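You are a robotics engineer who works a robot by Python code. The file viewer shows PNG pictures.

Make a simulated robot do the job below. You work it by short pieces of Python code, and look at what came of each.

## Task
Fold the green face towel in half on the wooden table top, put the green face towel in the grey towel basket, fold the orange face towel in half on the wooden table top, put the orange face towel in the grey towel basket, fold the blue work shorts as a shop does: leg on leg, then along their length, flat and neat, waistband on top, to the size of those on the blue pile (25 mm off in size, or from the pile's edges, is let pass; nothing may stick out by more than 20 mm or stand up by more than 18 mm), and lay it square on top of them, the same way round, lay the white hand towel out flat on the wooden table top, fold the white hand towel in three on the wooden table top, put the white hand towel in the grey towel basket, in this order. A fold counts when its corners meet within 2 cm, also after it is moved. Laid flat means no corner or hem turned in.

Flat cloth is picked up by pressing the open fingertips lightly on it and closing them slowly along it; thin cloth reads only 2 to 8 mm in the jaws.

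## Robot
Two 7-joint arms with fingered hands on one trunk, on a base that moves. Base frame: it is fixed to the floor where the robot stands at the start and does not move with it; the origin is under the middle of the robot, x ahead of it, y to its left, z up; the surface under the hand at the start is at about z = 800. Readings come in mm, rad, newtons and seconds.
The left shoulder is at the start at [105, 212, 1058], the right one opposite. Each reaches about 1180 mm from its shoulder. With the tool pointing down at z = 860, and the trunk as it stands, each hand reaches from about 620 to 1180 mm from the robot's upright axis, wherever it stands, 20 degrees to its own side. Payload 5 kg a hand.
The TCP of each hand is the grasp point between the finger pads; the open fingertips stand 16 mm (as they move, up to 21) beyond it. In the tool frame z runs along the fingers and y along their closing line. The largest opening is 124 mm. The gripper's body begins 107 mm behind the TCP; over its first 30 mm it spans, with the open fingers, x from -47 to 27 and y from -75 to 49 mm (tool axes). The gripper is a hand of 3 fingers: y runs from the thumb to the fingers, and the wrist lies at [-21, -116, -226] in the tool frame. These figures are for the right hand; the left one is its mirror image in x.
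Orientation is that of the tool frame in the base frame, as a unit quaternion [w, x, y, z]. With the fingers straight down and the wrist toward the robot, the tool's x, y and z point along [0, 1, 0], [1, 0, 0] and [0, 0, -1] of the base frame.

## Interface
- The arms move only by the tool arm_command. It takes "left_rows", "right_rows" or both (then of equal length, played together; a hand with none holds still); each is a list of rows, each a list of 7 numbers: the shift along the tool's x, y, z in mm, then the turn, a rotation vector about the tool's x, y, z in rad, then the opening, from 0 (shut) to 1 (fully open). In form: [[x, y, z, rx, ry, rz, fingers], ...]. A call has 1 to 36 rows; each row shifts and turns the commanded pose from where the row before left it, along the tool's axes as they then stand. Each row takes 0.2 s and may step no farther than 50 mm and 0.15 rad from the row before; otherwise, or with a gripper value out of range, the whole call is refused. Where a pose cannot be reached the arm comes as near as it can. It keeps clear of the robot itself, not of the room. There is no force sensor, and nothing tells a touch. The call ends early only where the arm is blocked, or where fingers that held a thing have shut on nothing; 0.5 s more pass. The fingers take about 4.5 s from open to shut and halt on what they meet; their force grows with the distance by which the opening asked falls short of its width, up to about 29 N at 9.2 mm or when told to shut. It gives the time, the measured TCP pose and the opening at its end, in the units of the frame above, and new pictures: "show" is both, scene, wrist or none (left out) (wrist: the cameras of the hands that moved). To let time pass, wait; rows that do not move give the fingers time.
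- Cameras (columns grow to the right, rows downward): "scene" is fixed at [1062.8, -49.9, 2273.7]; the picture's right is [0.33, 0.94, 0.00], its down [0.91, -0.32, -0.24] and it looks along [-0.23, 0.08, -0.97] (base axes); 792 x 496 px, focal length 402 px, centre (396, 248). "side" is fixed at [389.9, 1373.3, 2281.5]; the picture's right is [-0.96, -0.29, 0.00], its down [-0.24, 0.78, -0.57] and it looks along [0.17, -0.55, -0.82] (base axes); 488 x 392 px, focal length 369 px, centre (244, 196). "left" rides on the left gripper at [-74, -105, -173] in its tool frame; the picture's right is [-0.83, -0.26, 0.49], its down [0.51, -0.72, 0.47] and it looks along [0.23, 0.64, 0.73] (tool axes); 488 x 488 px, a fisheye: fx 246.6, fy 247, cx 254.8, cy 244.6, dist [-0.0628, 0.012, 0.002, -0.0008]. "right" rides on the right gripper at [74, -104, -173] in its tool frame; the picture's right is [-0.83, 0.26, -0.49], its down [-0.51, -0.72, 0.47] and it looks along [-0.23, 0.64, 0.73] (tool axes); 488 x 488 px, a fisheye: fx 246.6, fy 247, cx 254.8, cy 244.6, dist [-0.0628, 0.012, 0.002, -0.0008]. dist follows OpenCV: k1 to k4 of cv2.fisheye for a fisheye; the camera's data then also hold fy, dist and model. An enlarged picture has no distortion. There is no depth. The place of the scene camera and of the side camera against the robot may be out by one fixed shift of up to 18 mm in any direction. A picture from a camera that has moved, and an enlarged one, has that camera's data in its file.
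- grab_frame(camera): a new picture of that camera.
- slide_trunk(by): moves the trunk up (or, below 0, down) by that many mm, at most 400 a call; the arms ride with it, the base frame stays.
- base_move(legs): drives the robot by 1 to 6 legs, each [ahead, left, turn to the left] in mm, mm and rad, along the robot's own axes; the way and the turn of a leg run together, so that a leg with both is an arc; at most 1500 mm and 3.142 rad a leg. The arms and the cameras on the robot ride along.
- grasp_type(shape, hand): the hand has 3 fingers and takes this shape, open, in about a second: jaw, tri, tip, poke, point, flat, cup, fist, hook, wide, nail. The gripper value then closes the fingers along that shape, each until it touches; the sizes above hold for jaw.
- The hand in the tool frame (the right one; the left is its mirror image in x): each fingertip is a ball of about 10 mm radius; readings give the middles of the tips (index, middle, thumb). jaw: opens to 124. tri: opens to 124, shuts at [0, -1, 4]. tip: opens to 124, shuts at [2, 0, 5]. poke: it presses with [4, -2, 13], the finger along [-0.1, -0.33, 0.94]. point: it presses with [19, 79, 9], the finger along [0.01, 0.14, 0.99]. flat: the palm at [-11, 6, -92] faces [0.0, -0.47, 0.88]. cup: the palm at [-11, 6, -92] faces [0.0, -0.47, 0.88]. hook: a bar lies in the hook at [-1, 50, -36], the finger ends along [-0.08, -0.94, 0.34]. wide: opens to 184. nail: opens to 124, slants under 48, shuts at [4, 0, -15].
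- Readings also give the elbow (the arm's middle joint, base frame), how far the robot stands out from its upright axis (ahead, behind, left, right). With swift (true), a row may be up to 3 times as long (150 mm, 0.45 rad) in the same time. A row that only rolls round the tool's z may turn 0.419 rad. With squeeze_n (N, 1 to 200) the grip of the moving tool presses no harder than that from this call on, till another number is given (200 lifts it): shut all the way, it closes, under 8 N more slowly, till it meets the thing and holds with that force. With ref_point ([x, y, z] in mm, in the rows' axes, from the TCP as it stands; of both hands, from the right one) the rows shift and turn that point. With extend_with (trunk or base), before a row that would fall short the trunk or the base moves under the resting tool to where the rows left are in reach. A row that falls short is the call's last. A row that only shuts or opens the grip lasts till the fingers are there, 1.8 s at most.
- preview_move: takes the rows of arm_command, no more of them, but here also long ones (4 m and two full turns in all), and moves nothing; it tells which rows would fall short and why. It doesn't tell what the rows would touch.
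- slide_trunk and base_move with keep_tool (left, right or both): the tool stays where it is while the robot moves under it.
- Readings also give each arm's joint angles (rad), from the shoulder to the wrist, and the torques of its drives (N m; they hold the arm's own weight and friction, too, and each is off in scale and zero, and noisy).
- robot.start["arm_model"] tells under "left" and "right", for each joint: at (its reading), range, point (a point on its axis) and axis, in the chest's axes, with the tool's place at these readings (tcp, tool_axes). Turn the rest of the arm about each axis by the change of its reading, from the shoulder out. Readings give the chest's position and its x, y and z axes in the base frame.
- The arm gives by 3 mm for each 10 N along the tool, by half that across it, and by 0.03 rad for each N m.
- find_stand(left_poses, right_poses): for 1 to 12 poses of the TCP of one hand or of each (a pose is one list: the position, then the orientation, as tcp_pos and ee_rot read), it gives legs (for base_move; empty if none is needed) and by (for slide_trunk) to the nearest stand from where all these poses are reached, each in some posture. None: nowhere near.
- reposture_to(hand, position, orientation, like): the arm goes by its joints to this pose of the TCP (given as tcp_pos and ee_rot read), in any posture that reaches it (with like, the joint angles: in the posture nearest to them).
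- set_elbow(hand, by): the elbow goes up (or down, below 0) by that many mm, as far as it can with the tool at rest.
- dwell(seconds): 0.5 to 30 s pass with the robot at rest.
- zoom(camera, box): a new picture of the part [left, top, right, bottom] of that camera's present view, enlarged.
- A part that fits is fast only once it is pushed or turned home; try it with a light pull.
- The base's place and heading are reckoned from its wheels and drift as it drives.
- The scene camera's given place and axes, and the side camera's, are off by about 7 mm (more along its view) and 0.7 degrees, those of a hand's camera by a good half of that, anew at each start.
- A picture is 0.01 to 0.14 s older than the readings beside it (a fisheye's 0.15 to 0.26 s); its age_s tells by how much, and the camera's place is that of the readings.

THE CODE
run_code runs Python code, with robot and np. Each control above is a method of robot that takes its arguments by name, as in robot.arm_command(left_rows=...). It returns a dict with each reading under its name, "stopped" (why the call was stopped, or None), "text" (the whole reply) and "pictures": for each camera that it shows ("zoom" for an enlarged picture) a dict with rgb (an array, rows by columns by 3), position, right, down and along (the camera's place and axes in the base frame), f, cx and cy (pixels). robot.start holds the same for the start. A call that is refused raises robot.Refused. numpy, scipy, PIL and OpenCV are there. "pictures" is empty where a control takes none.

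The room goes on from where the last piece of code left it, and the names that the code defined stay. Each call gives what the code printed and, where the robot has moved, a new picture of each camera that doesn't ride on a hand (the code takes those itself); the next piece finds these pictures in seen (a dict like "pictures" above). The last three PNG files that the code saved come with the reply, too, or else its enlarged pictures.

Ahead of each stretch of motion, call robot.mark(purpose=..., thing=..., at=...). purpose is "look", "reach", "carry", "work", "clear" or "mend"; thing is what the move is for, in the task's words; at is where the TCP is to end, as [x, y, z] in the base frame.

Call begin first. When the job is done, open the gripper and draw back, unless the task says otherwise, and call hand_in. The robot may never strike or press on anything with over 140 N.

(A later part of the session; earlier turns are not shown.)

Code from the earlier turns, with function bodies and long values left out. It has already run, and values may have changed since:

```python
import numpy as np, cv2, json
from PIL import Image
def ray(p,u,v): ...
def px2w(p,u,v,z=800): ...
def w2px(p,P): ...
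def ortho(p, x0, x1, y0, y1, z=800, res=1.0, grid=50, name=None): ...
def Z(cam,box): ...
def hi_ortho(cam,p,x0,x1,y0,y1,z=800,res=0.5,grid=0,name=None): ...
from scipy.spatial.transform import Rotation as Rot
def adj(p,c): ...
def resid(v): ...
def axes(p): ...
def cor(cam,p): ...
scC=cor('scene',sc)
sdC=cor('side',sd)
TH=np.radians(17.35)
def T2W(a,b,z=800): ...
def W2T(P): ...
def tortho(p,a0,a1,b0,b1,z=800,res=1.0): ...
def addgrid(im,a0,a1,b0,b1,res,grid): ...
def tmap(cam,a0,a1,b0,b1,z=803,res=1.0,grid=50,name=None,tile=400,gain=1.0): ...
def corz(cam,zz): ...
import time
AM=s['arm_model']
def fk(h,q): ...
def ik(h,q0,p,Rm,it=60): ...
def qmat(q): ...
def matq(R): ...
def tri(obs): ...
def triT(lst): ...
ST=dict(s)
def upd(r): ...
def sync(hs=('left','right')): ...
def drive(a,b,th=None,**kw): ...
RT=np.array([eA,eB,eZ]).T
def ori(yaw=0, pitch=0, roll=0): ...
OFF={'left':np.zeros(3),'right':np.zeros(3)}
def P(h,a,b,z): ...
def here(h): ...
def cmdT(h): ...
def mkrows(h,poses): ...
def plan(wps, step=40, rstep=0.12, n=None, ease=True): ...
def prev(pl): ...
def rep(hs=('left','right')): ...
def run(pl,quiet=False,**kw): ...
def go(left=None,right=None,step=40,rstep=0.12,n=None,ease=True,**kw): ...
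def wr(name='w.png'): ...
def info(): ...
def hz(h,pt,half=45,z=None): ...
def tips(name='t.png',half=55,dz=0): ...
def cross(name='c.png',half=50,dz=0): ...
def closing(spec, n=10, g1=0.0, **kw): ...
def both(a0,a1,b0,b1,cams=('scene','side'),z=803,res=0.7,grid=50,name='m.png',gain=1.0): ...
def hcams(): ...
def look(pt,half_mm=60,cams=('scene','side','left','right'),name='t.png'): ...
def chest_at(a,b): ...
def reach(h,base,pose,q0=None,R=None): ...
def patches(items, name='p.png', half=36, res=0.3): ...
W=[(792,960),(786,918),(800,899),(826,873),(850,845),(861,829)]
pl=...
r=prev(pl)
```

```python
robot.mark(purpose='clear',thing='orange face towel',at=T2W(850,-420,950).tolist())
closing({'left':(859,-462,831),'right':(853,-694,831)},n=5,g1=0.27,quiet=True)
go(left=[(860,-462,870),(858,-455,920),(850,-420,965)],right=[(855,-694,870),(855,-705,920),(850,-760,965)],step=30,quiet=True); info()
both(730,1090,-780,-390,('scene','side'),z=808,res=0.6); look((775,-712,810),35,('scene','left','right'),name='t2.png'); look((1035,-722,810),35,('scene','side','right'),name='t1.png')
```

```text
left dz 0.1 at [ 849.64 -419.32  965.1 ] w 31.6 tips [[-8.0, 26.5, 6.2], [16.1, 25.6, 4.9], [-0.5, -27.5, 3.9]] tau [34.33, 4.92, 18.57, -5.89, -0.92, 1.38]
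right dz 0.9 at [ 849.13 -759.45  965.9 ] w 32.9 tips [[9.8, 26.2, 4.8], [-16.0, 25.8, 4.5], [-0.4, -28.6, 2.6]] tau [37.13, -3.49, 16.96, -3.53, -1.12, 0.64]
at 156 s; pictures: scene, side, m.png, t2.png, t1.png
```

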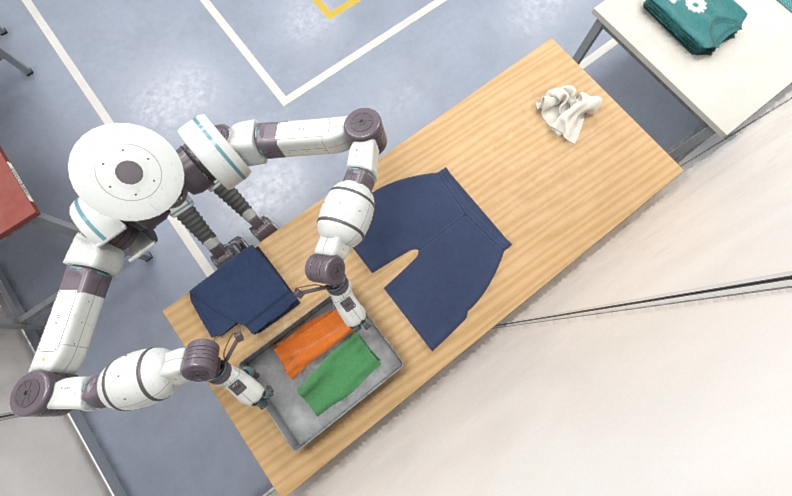

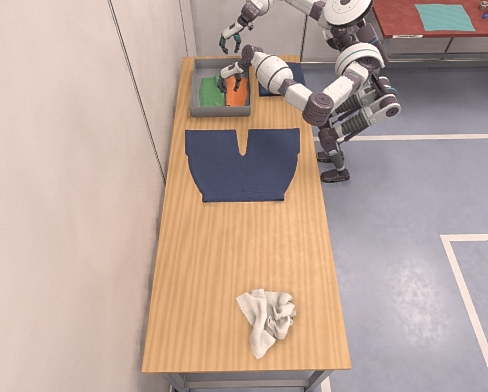

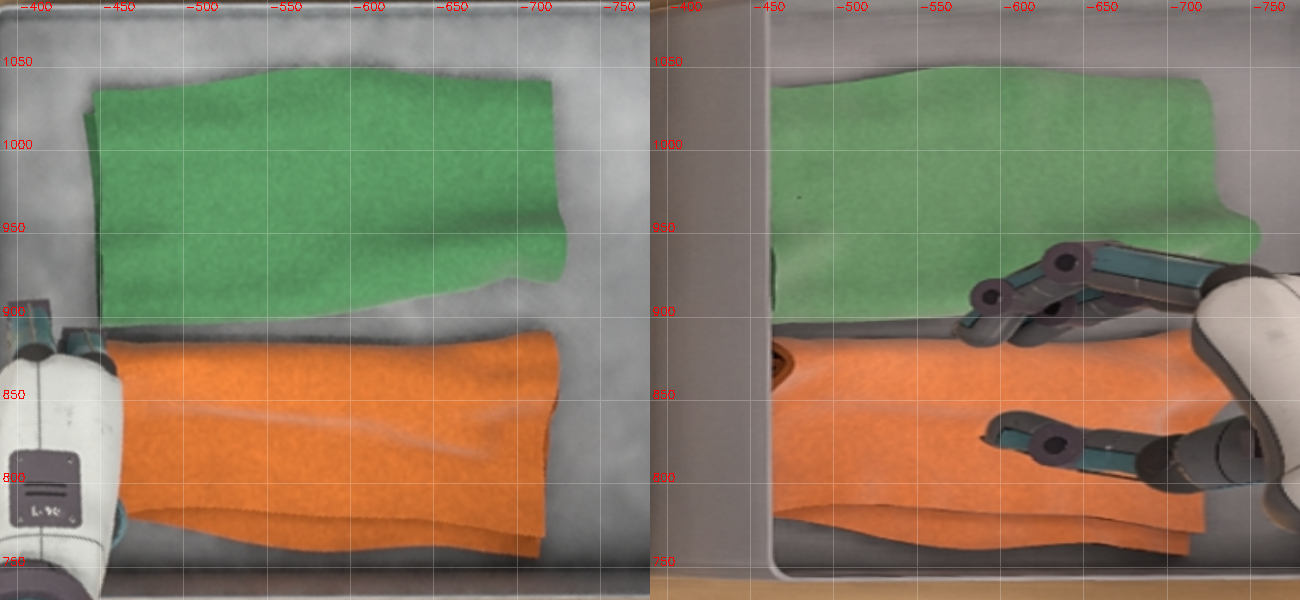

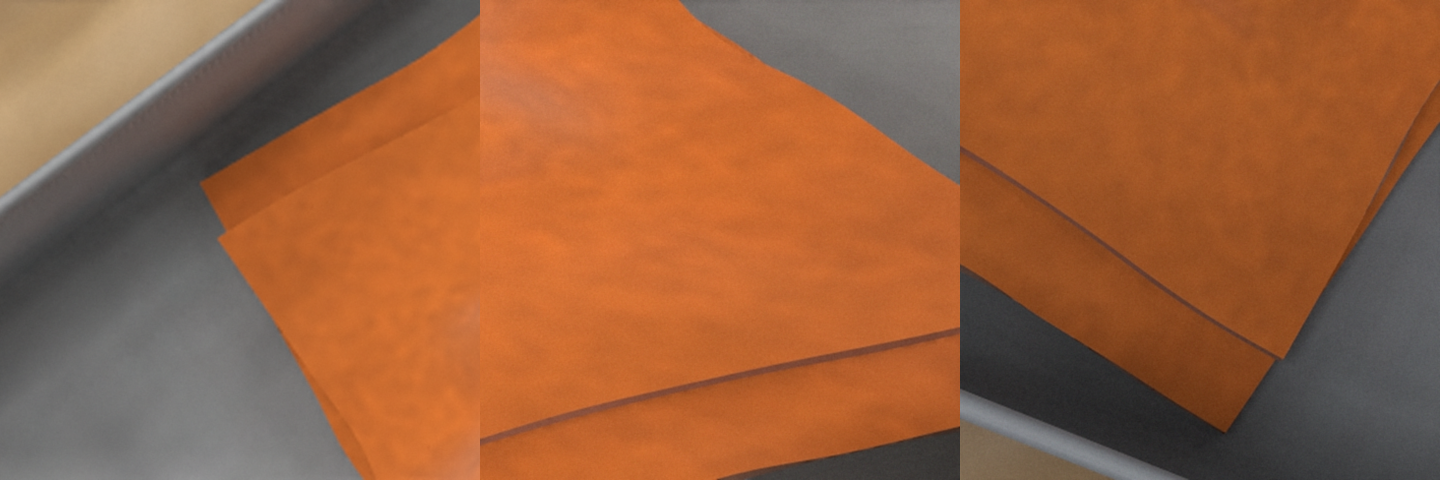

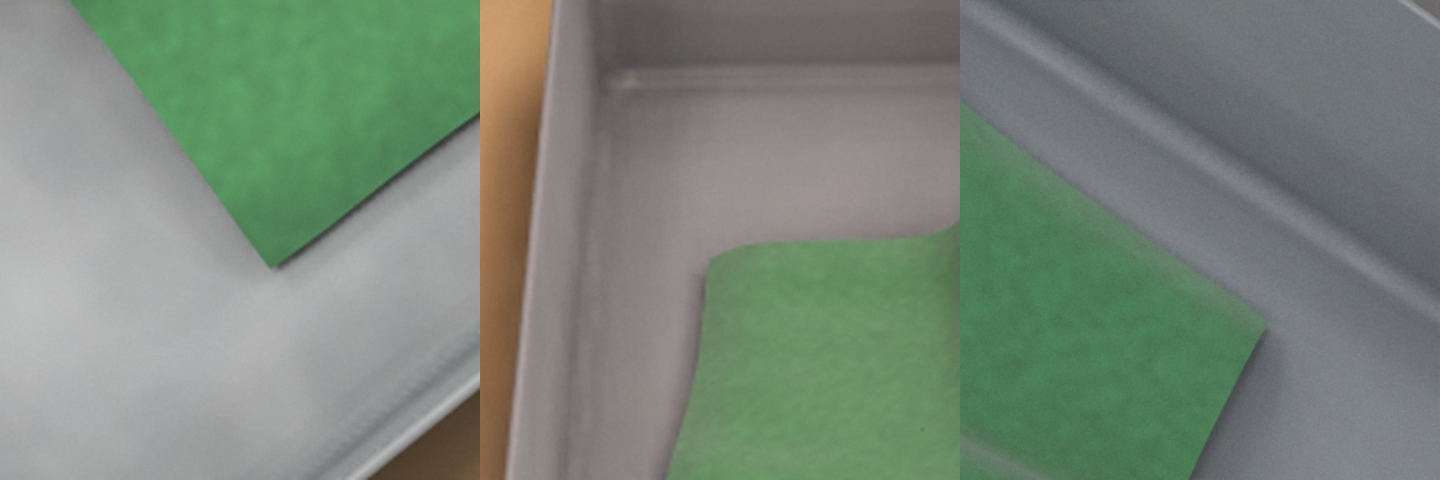

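```python
def chest_at(a,b,hd_deg=0):
    x,y,hd=ST['robot x, y, heading']; Rz=Rot.from_euler('z',TH+np.radians(hd_deg)-hd).as_matrix()
    cp=Rz@(np.array(ST['chest position'])-[x,y,0])+T2W(a,b,0); return cp,Rz@np.array(ST['chest axes']).T
def chain(h,base,poses,q0=None,verbose=True):
    cp,ca=chest_at(*base); q=np.array(ST[h+'_joint angles'] if q0 is None else q0); rg=np.array(AM[h]['range']); worst=0
    for (a,b,z,yaw) in poses:
        q,e=ik(h,q,ca.T@(T2W(a,b,z)-cp),ca.T@ori(yaw),250); worst=max(worst,e)
        m=np.minimum(q-rg[:,0],rg[:,1]-q)
        if verbose: print('  ',h,(int(a),int(b),int(z),yaw),'err %.0f'%e,'margin %.2f j%d'%(m.min(),m.argmin()+1),q,W2T(ca@fk(h,q)[2][3]+cp).round())
    return worst
def stage(psi,Lf):
    r_=np.radians(psi); yt=np.array([np.cos(r_),np.sin(r_)]); u=np.array([-np.sin(r_),np.cos(r_)])
    Lf=np.array(Lf,float); Rf=Lf-423*u+35*yt
    L=[(792,165,815,0),(792,165,1120,0),(*(Lf+300*yt),1120,psi),(*Lf,825,psi)]
    R=[(792,-258,815,0),(792,-258,1085,0),(*(Lf-423*u+300*yt),1085,psi),(*Rf,825,psi)]
    L2=[(*(Lf-235*u+25*yt),815,psi+90),(*(Lf-235*u+25*yt),1100,psi+90)]; R2=[(*(Lf-235*u+261*yt),815,psi+90),(*(Lf-235*u+261*yt),1100,psi+90)]
    return L,R,L2,R2
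for psi,Lf,base in[(-50,(770,260),(-40,-150,0)),(-45,(770,230),(-60,-120,0))]:
    print(psi,Lf,base); L,R,L2,R2=stage(psi,Lf); chain('left',base,L+L2); chain('right',base,R+R2)
both(380,720,-900,-520,('scene','right'),z=822,res=0.55,gain=1.7)
```

```text
-50 (770, 260) (-40, -150, 0)
   left (792, 165, 815, 0) err 0 margin 0.45 j1 [-0.7   2.1   1.25  1.81  1.13 -0.98  0.95] [ 332.  457. 1107.]
   left (792, 165, 1120, 0) err 0 margin 0.37 j2 [-0.62  2.2   1.77  1.62  1.36 -1.5   0.66] [ 358.  429. 1156.]
   left (962, 30, 1120, -50) err 115 margin 0.03 j2 [-0.69  2.54  1.83  0.85  1.78 -1.36 -0.45] [ 465.  305. 1161.]
   left (770, 260, 825, -50) err 0 margin 0.03 j1 [-1.12  1.99  1.83  1.53  1.82 -1.08 -0.58] [ 287.  485. 1023.]
   left (606, 89, 815, 40) err 0 margin 0.04 j1 [-1.12  2.14  1.75  2.3   0.88 -1.88  1.87] [ 348.  445. 1009.]
   left (606, 89, 1100, 40) err 0 margin 0.03 j6 [-0.42  2.2   1.63  2.12  1.41 -1.98  1.73] [ 338.  426. 1209.]
   right (792, -258, 815, 0) err 0 margin 0.68 j4 [ 2.25  0.73 -1.65  1.83  0.97 -1.24  1.22] [ 444. -655. 1067.]
   right (792, -258, 1085, 0) err 0 margin 0.45 j1 [ 2.52  0.67 -1.44  1.68  1.29 -1.51  1.  ] [ 442. -632. 1180.]
   right (638, -241, 1085, -50) err 0 margin 0.09 j6 [ 2.85  0.56 -1.74  1.94  1.58 -1.91  2.11] [ 411. -588. 1302.]
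   right (468, -38, 825, -50) err 0 margin 0.11 j7 [ 2.63  0.03 -1.89  2.14  1.61 -1.74  2.89] [ 509. -343. 1239.]
   right (757, -90, 815, 40) err 0 margin 0.76 j4 [ 2.2   0.55 -1.57  1.75  1.19 -1.    0.61] [ 491. -581. 1048.]
   right (757, -90, 1100, 40) err 0 margin 0.50 j1 [ 2.47  0.48 -1.34  1.59  1.51 -1.33  0.46] [ 490. -551. 1173.]
-45 (770, 230) (-60, -120, 0)
   left (792, 165, 815, 0) err 0 margin 0.39 j2 [-0.71  2.17  1.25  1.77  1.13 -0.98  0.98] [ 340.  466. 1111.]
   left (792, 165, 1120, 0) err 0 margin 0.30 j2 [-0.63  2.26  1.76  1.58  1.35 -1.49  0.69] [ 361.  438. 1162.]
   left (982, 17, 1120, -45) err 195 margin 0.03 j2 [-0.68  2.54  1.78  0.8   1.74 -1.28 -0.32] [ 444.  335. 1164.]
   left (770, 230, 825, -45) err 0 margin 0.03 j1 [-1.12  2.06  1.84  1.58  1.69 -1.04 -0.36] [ 296.  498. 1017.]
   left (621, 46, 815, 45) err 0 margin 0.03 j6 [-1.07  2.36  1.7   2.17  0.92 -1.98  2.02] [ 404.  405. 1009.]
   left (621, 46, 1100, 45) err 0 margin 0.03 j6 [-0.39  2.4   1.55  2.    1.45 -1.98  1.9 ] [ 371.  388. 1248.]
   right (792, -258, 815, 0) err 0 margin 0.73 j1 [ 2.24  0.76 -1.63  1.78  0.99 -1.21  1.14] [ 415. -636. 1063.]
   right (792, -258, 1085, 0) err 0 margin 0.46 j1 [ 2.51  0.7  -1.44  1.64  1.29 -1.49  0.93] [ 417. -612. 1174.]
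   right (683, -281, 1085, -45) err 0 margin 0.15 j6 [ 2.78  0.68 -1.72  1.86  1.42 -1.85  1.83] [ 382. -605. 1263.]
   right (495, -93, 825, -45) err 0 margin 0.27 j6 [ 2.61  0.27 -1.93  2.24  1.44 -1.74  2.7 ] [ 485. -425. 1224.]
   right (788, -120, 815, 45) err 0 margin 0.49 j1 [ 2.48  0.56 -1.97  1.62  1.58 -0.67  0.32] [ 458. -556. 1151.]
   right (788, -120, 1100, 45) err 0 margin 0.25 j1 [ 2.72  0.53 -1.75  1.45  1.9  -1.05  0.14] [ 427. -542. 1258.]
at 156 s; pictures: m.png
```

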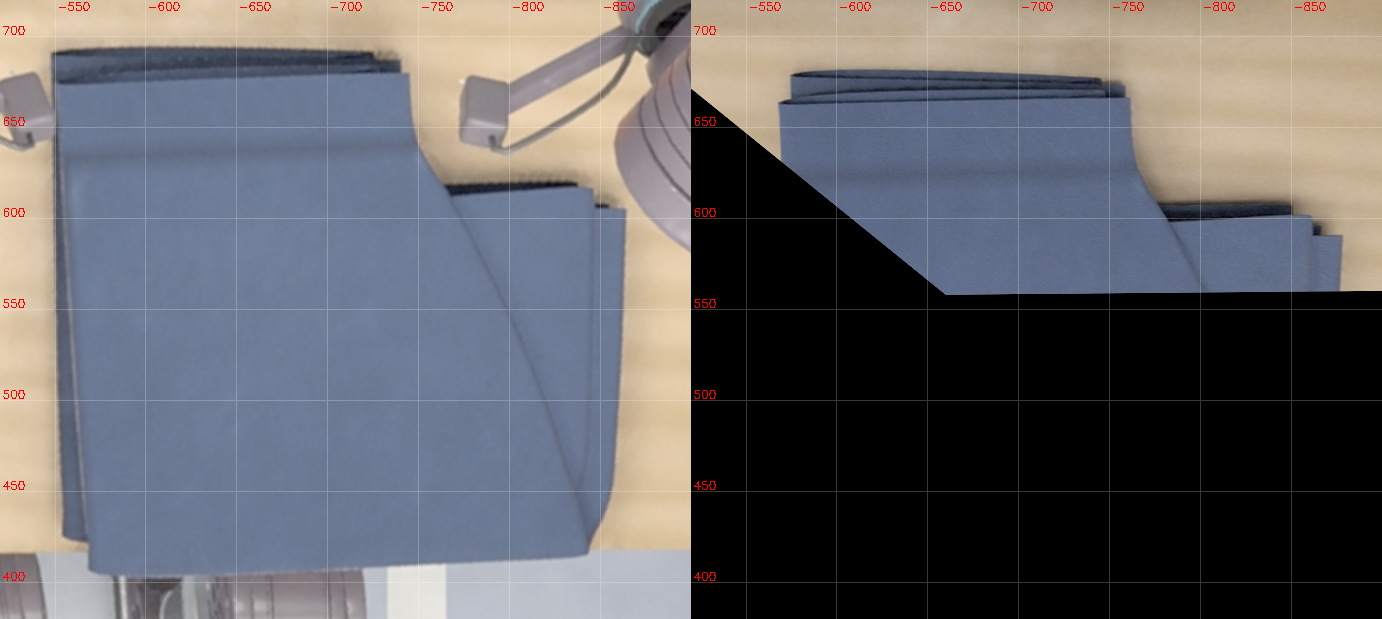

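```python
def margin(h,base,poses,q0=None):
    cp,ca=chest_at(*base); q=np.array(ST[h+'_joint angles'] if q0 is None else q0); rg=np.array(AM[h]['range']); w=9
    for (a,b,z,yaw) in poses:
        q,e=ik(h,q,ca.T@(T2W(a,b,z)-cp),ca.T@ori(yaw),40)
        if e>2: return -e/500
        w=min(w,np.minimum(q-rg[:,0],rg[:,1]-q).min())
    return w
rng=np.random.default_rng(0); res=[]; t0=time.time()
while time.time()-t0<100:
    psi=rng.choice([-35,-45,-55]); hd=rng.uniform(-28,0); Lf=(rng.uniform(720,860),rng.uniform(150,450)); base=(rng.uniform(-100,70),rng.uniform(-250,300),hd)
    L,R,L2,R2=stage(psi,Lf)
    if R[-1][0]<480: continue
    m=margin('left',base,L)
    if m<0.08: continue
    m2=margin('right',base,R)
    res.append((min(m,m2),m,m2,psi,np.round(Lf),np.round(base)))
res.sort(key=lambda x:-x[0])
for psi in(-35,-45,-55):
    for r_ in [x for x in res if x[3]==psi][:4]: print(r_)
```

```text
(np.float64(0.3350496336748703), np.float64(0.3350496336748703), np.float64(0.33780670357543263), np.int64(-35), array([814., 194.]), array([  10., -195.,  -22.]))
(np.float64(0.3283308450774771), np.float64(0.3283308450774771), np.float64(0.3604537685824494), np.int64(-35), array([732., 221.]), array([ -75., -116.,  -24.]))
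(np.float64(0.3217059520793528), np.float64(0.3530914163211464), np.float64(0.3217059520793528), np.int64(-35), array([744., 183.]), array([ -69., -214.,  -22.]))
(np.float64(0.3201074544826559), np.float64(0.32027226248823004), np.float64(0.3201074544826559), np.int64(-35), array([724., 305.]), array([-61., -92., -21.]))
(np.float64(0.28393404449135284), np.float64(0.28393404449135284), np.float64(0.28433400090208494), np.int64(-45), array([756., 270.]), array([-89., -47., -26.]))
(np.float64(0.2838155182630173), np.float64(0.2975412110200275), np.float64(0.2838155182630173), np.int64(-45), array([779., 185.]), array([ -68., -123.,  -25.]))
(np.float64(0.26906613726442974), np.float64(0.2928522940652627), np.float64(0.26906613726442974), np.int64(-45), array([853., 155.]), array([ -22., -162.,  -27.]))
(np.float64(0.2676778111523741), np.float64(0.2676778111523741), np.float64(0.2922710944442357), np.int64(-45), array([771., 256.]), array([-90., -51., -26.]))
(np.float64(0.2037980682338404), np.float64(0.2037980682338404), np.float64(0.2217669866035885), np.int64(-55), array([811., 210.]), array([-56., -36., -27.]))
(np.float64(0.1999080925078769), np.float64(0.23720888026867648), np.float64(0.1999080925078769), np.int64(-55), array([833., 202.]), array([  9., -53., -28.]))
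(np.float64(0.18770672903318952), np.float64(0.22070438130809356), np.float64(0.18770672903318952), np.int64(-55), array([839., 177.]), array([ -26., -137.,  -22.]))
(np.float64(0.18374678542543865), np.float64(0.2153318803229869), np.float64(0.18374678542543865), np.int64(-55), array([830., 154.]), array([ 47., -71., -27.]))
at 156 s; pictures: none, as the robot has not moved
```

```python
robot.mark(purpose='reach',thing='blue work shorts',at=T2W(792,155,815).tolist())
r=drive(-40,-100,TH+np.radians(-25)); info()
patches([('left',826,-277,803),('left',757,-279,803),('left',1111,-280,803),('left',990,201,803),('right',826,-277,803),('right',757,-279,803),('right',1111,-280,803),('right',674,-552,822)])
```

```text
base [-38.03 -79.48] -24.62656399816146 None
left dz 0.0 at [ 763.92 -210.45  965.1 ] w 31.6 tips [[-8.0, 26.5, 6.2], [16.1, 25.6, 4.9], [-0.5, -27.5, 3.9]] tau [34.76, 4.79, 18.46, -6.06, -0.86, 1.31]
right dz 0.0 at [ 607.35 -511.57  966.  ] w 32.9 tips [[9.8, 26.2, 4.8], [-16.0, 25.8, 4.5], [-0.4, -28.6, 2.6]] tau [36.74, -2.99, 17.57, -3.72, -1.16, 0.77]
at 161 s; pictures: scene, side, p.png
```

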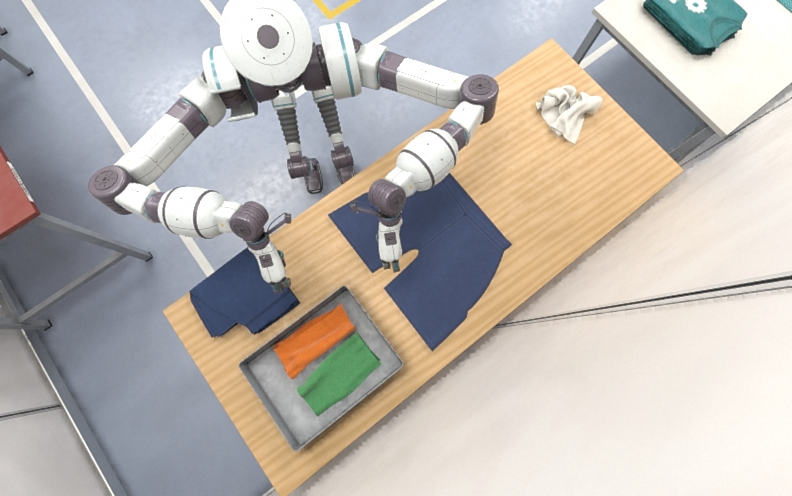

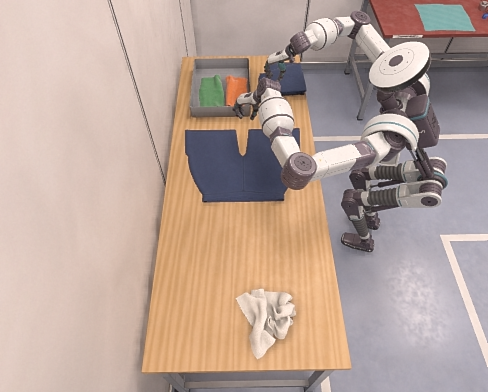

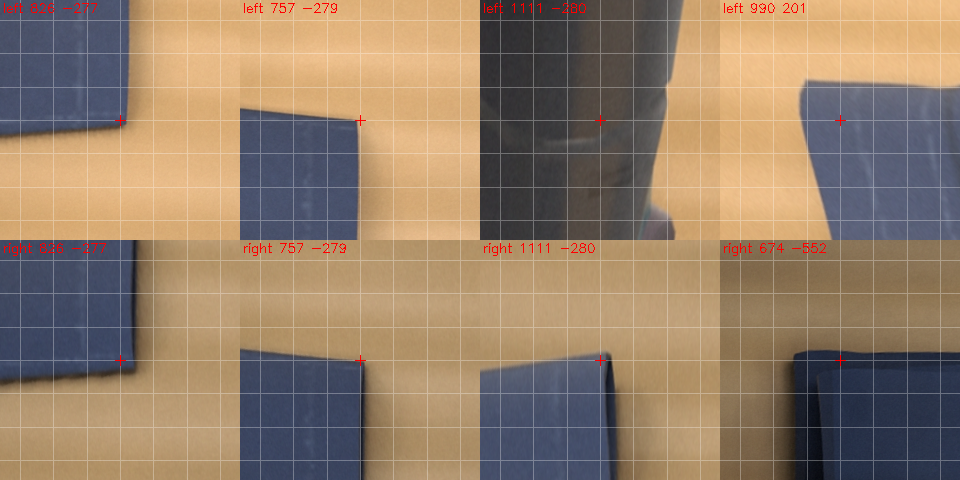

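```python
pl=plan({'left':[(785,50,940,ori(-8,1),0.36),(790,152,868,ori(0,2),0.36)],'right':[(745,-330,945,ori(-8,1),0.8),(792,-255,868,ori(0,1.3),1.0)]},step=27); r=prev(pl)
if 'every row' in r['text']:
    run(pl); wr()
    patches([('left',595,200,803),('left',990,201,803),('left',792,141,805),('left',792,-90,803),('right',826,-277,803),('right',757,-279,803),('right',792,-90,803),('right',1111,-280,803),('scene',595,200,803),('scene',990,201,803),('side',792,141,805),('scene',792,-90,803)])
```

```text
18 rows: every row is in reach
left fingertips at the last pose, as now bent (base frame): [[732.0, 361.0, 864.0], [725.0, 384.0, 864.0], [678.0, 353.0, 863.0]]
right fingertips at the last pose, as now bent (base frame): [[849.0, -16.0, 868.0], [857.0, -40.0, 868.0], [800.0, -41.0, 869.0]]
t 165.6
left at [789.49 151.39 867.3 ] cmd [790. 152. 868.] w 41.9 q [-0.64  1.56  1.36  2.1   1.03 -1.24  1.02]
right at [ 792.21 -255.54  867.1 ] cmd [ 792. -255.  868.] w 111.4 q [ 2.26  0.31 -1.55  1.6   1.07 -1.18  0.97]
at 167 s; pictures: scene, side, w.png, p.png
```

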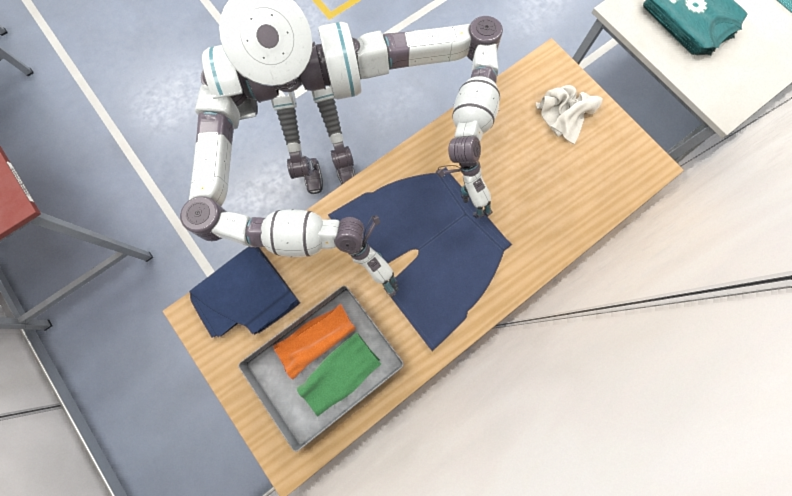

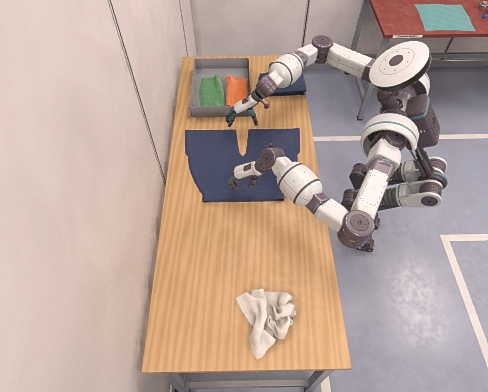

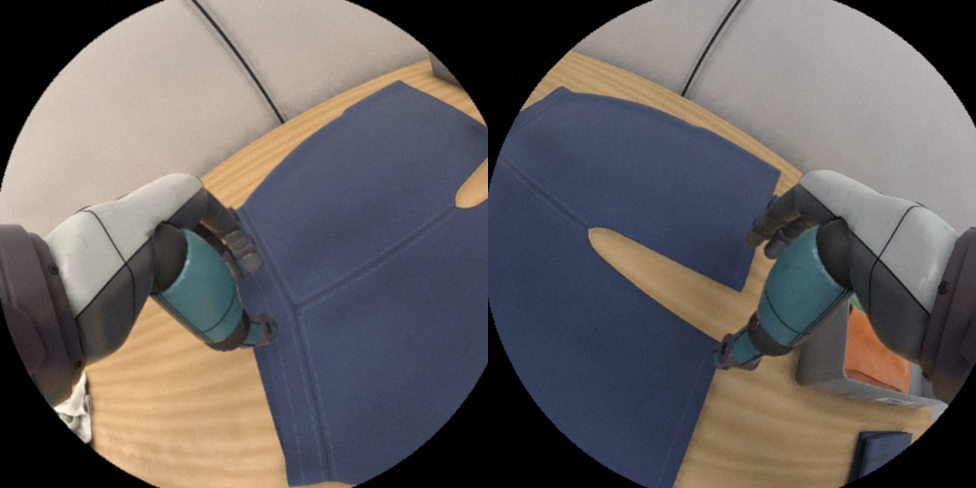

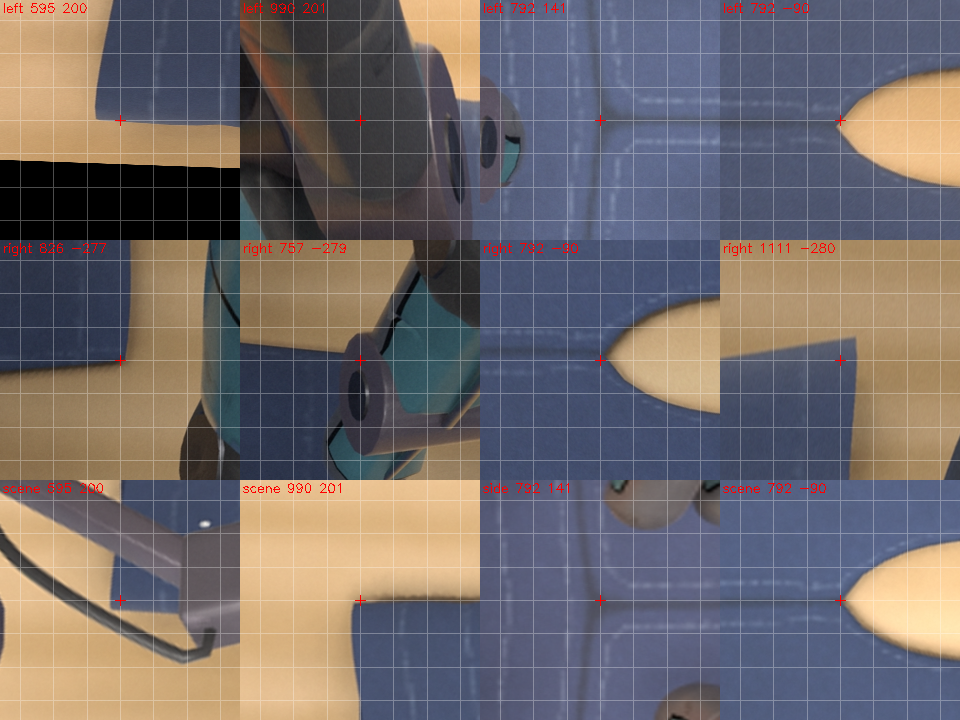

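```python
go(left=[(792,156,830),(792,156,813)],right=[(792,-254,830),(792,-254,813.5)],step=18,quiet=True); info(); look((792,156,812),60,('side','left','right'),name='t1.png'); look((792,-254,812),95,('scene','left','right'),name='t2.png')
```

```text
left dz 2.8 at [792.01 155.1  815.8 ] w 42.8 tips [[-8.2, 32.2, 4.4], [15.6, 32.0, 4.4], [1.3, -31.6, 2.9]] tau [14.02, 8.2, 15.72, -1.52, -0.38, 0.96]
right dz 1.4 at [ 791.65 -254.32  814.9 ] w 116.5 tips [[7.7, 68.5, 3.6], [-15.3, 72.1, 5.1], [0.1, -72.8, 1.6]] tau [43.59, -1.11, 17.39, 0.13, -0.69, 0.52]
at 171 s; pictures: scene, side, t1.png, t2.png
```

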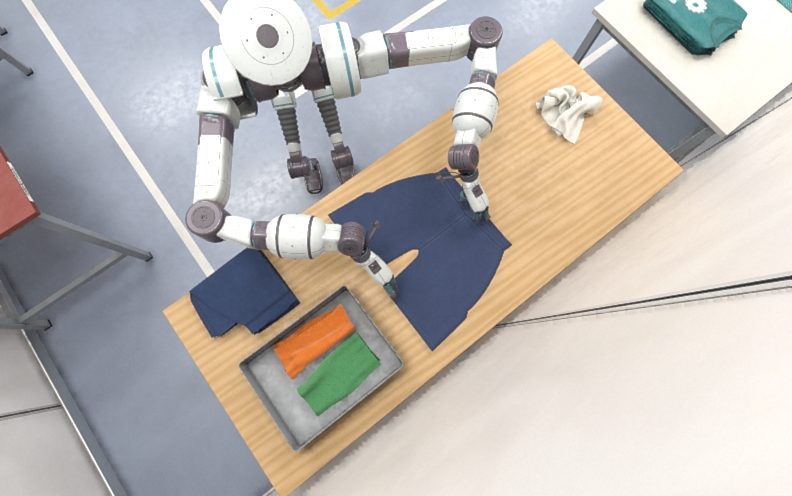

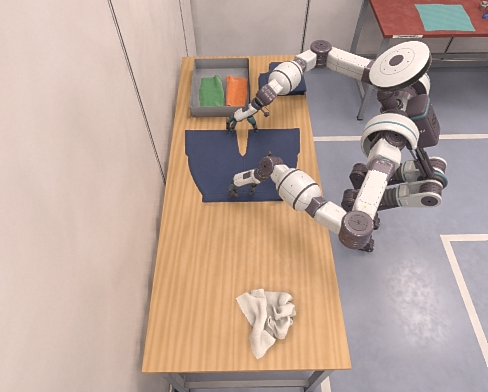

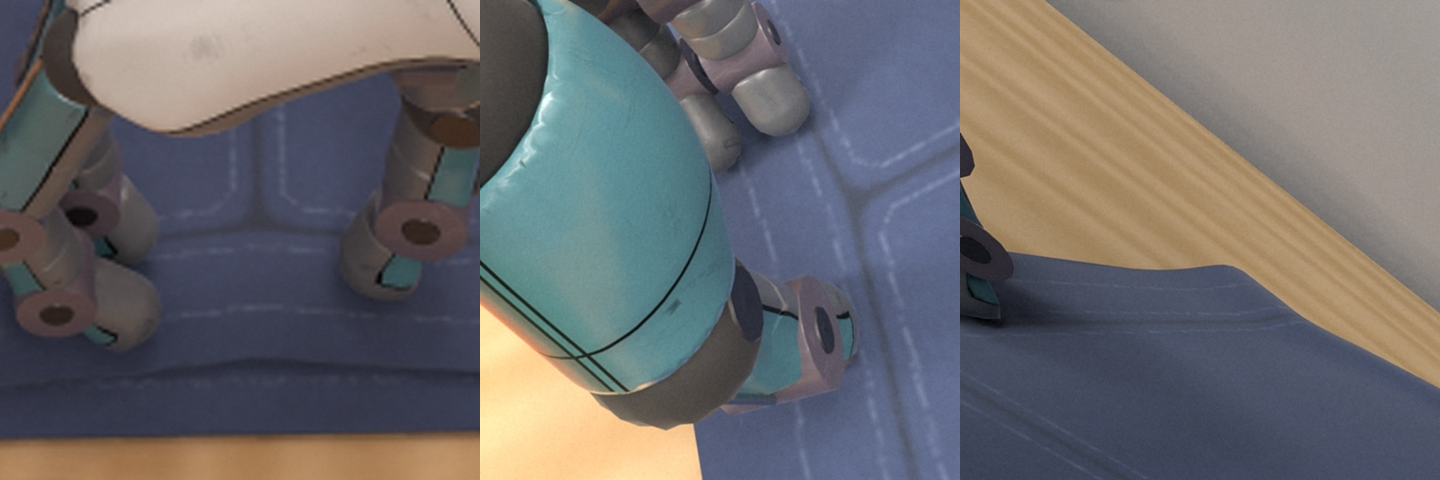

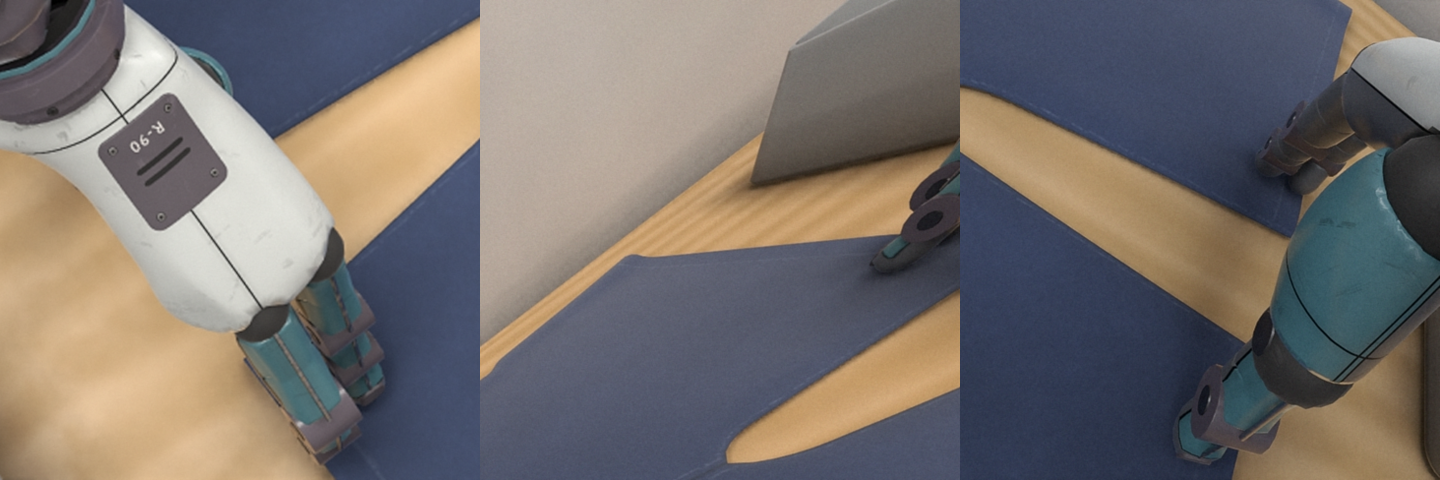

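```python
robot.mark(purpose='work',thing='blue work shorts',at=T2W(792,-254,811).tolist())
go(right=[(792,-254,811.5)],n=1,quiet=True,squeeze_n=14)
closing({'right':(792,-254,811.5)},n=18,g1=0.33,quiet=True); info(); look((792,-254,812),65,('side','left','right'),name='t2.png'); both(450,1130,-320,230,('scene','side'),res=1.0,gain=1.5)
```

```text
left dz 3.0 at [791.86 154.94 816.  ] w 43.1 tips [[-8.2, 32.2, 4.4], [15.7, 31.2, 5.5], [0.7, -33.2, 4.1]] tau [14.26, 7.5, 15.96, -1.12, -0.5, 0.81]
right dz 3.7 at [ 791.94 -254.41  815.2 ] w 33.6 tips [[8.0, 26.2, 3.9], [-15.3, 27.2, 4.0], [1.3, -21.5, 2.2]] tau [40.95, -2.08, 13.37, -0.14, -0.07, -0.06]
at 184 s; pictures: scene, side, t2.png, m.png
```

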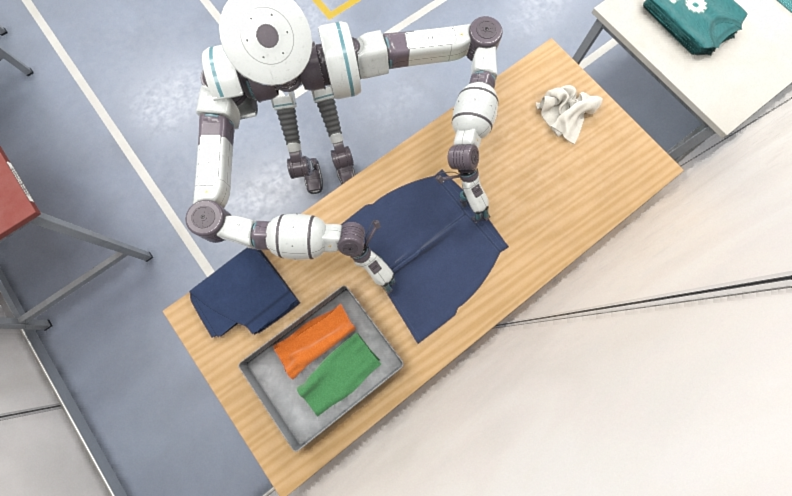

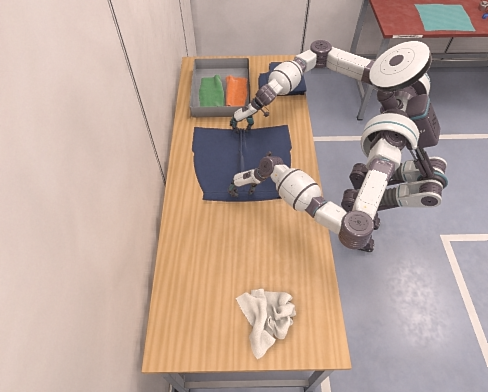

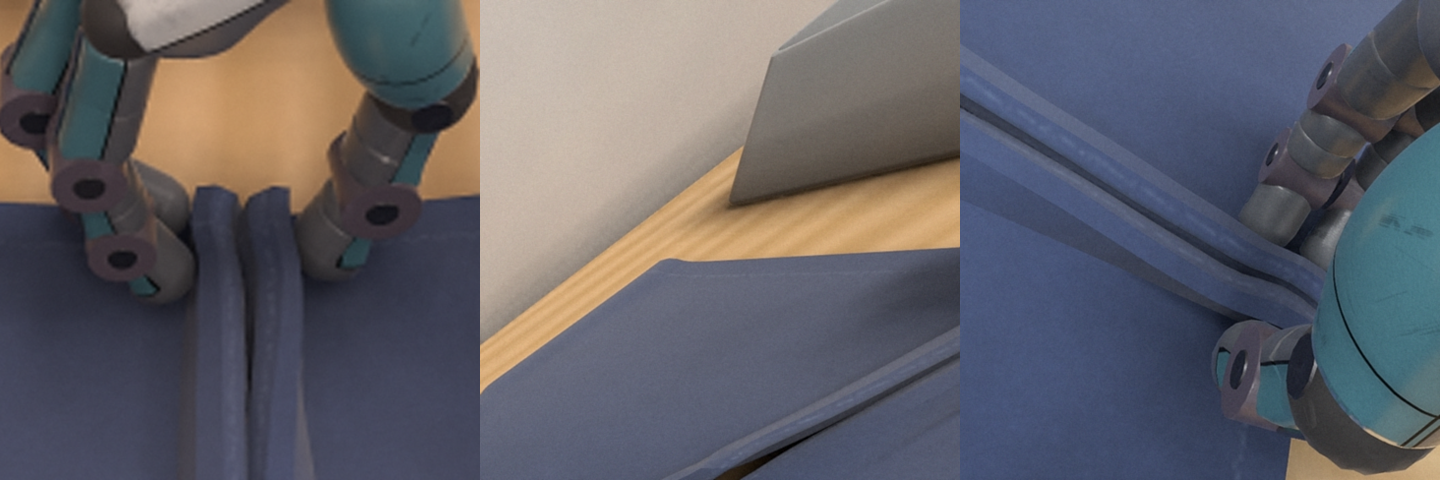

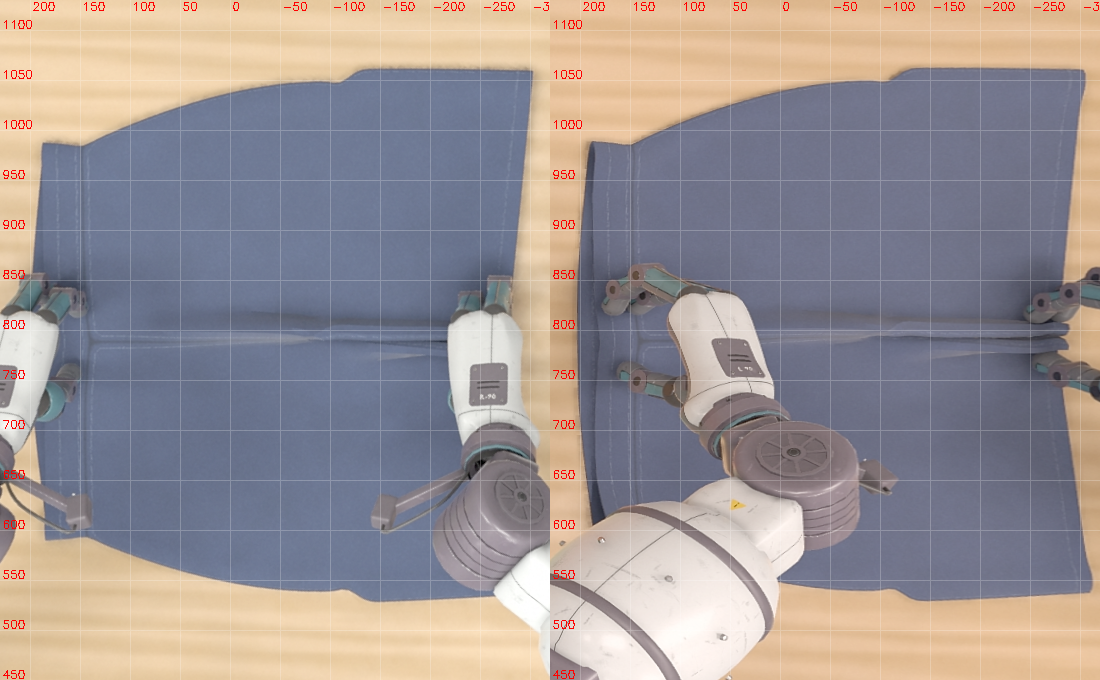

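```python
closing({'left':(792,156,810),'right':(792,-254,810)},n=10,quiet=True,squeeze_n=14); info(); look((792,-254,812),55,('side','left','right'),name='t2.png'); look((792,156,812),55,('side','left','right'),name='t1.png'); both(450,1130,-320,230,('scene','side'),res=1.0,gain=1.5)
```

```text
left dz 2.9 at [791.76 155.29 812.9 ] w 11.1 tips [[-9.0, 11.7, 3.8], [16.4, 14.1, 2.7], [-1.5, -6.6, 1.1]] tau [14.55, 7.25, 15.58, -2.22, -0.51, 0.59]
right dz 4.7 at [ 791.97 -254.31  814.7 ] w 9.5 tips [[8.3, 12.2, 4.1], [-15.1, 11.1, 3.0], [1.0, -9.5, 2.0]] tau [39.46, -0.38, 14.77, 0.33, -0.37, -0.04]
at 188 s; pictures: scene, side, t2.png, t1.png, m.png
```

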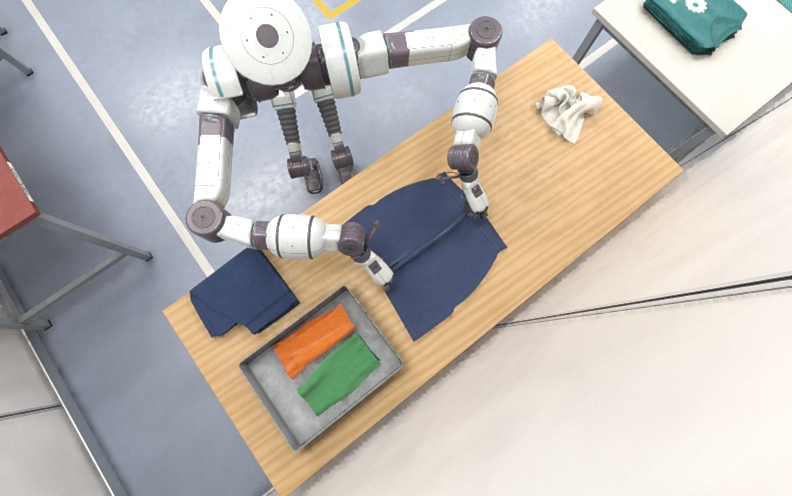

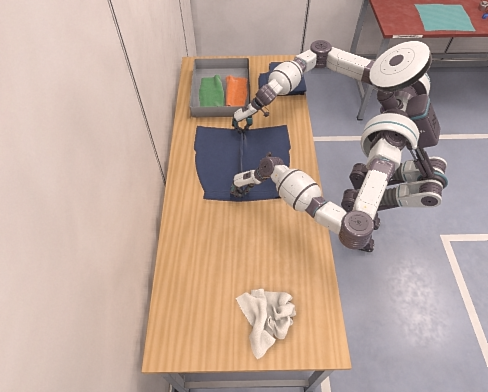

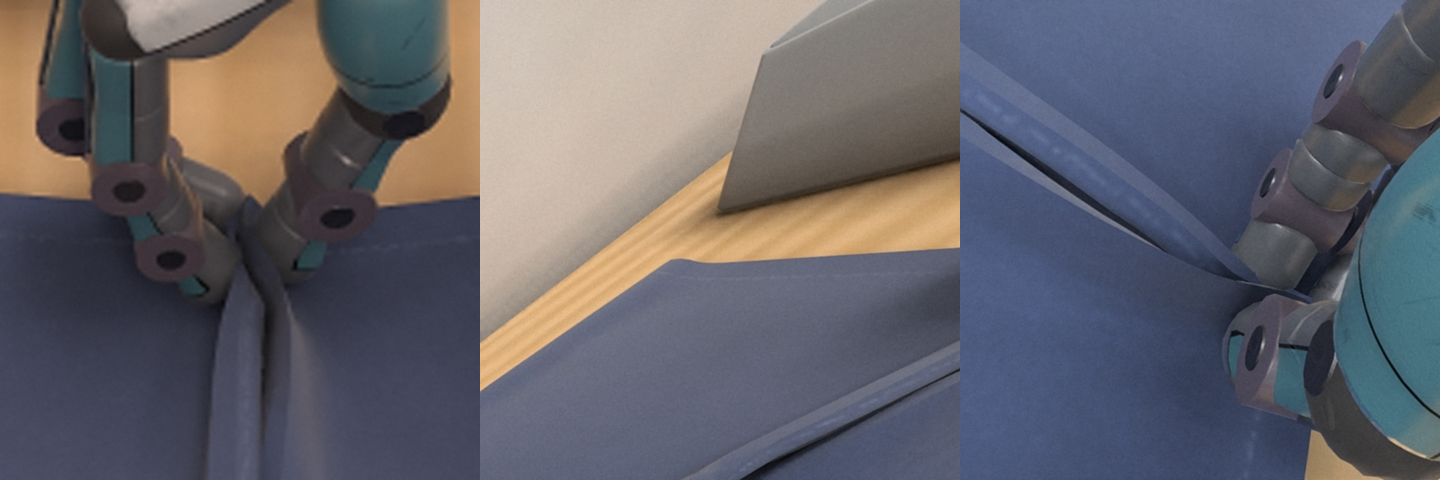

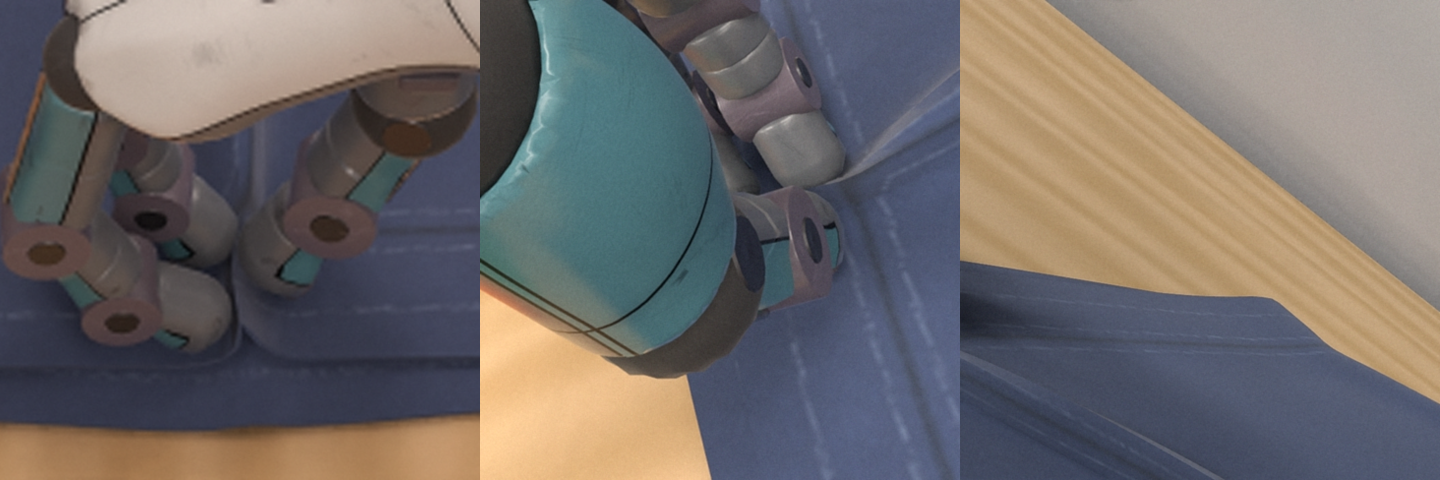

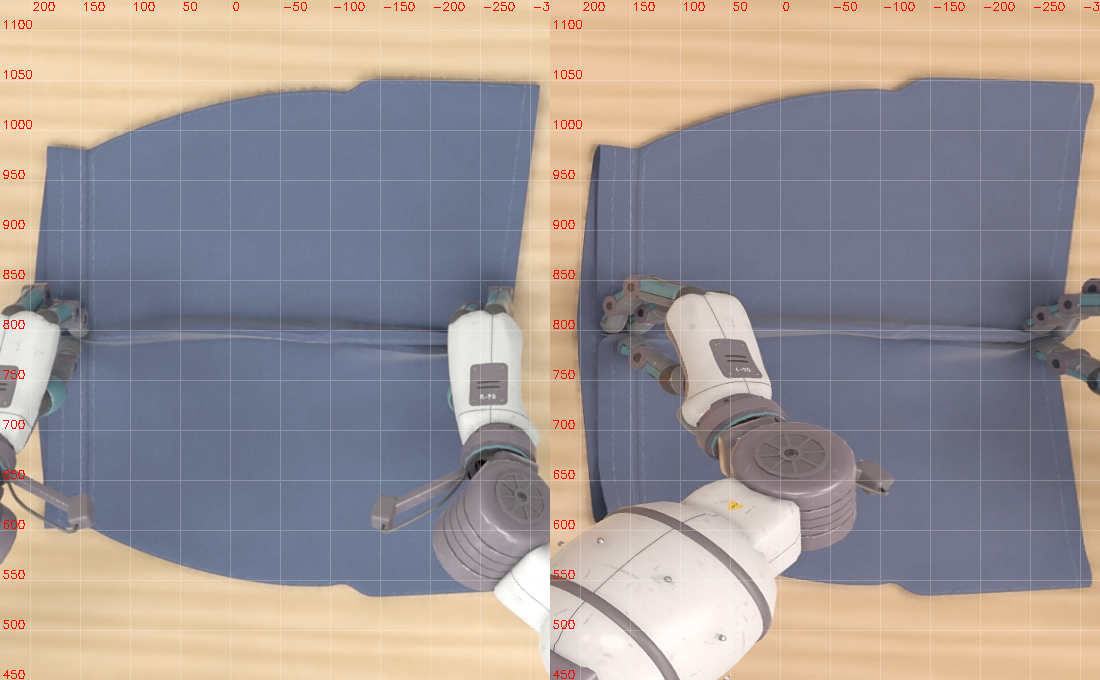

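```python
def zoomat(c,pt,half_mm,gain=1.0,size=None):
    W=T2W(*pt); p=cor(c,robot.grab_frame(camera=c)['pictures'][c]) if c in('left','right') else {'scene':scC,'side':sdC}[c]
    if c in OFF: W=W-RT@(OFF[c]*[1,1,.5])
    uv=w2px(p,W); hp=half_mm*p['f']/np.linalg.norm(W-p['position']); Hh,Ww=p['rgb'].shape[:2]
    im=Z(c,[max(0,uv[0]-hp),max(0,uv[1]-hp),min(Ww,uv[0]+hp),min(Hh,uv[1]+hp)])['rgb']; h_,w_=im.shape[:2]; im=im[:,(w_-h_)//2:(w_+h_)//2]
    im=(255*(im/255.)**(1/gain)).astype(np.uint8)
    return cv2.resize(im,(size or 480,)*2,interpolation=cv2.INTER_CUBIC)
def look(pt,half_mm=60,cams=('scene','side','left','right'),name='t.png',gain=1.0,size=None):
    ims=[zoomat(c,pt,half_mm,gain,size) for c in cams]
    Image.fromarray(np.vstack([np.hstack(ims[:2]),np.hstack(ims[2:])]) if len(ims)==4 else np.hstack(ims)).save(name)
look((792,175,808),40,('side','scene'),gain=1.8,size=700,name='t1.png')
Image.fromarray(np.hstack([zoomat('side',(960,185,805),45,1.8),zoomat('side',(620,185,805),45,1.8),zoomat('side',(1030,-290,805),45,1.8)])).save('t2.png')
both(560,1020,100,240,('side','scene','left'),res=0.6,gain=1.8)
```

```text
at 188 s; pictures: t1.png, t2.png, m.png
```

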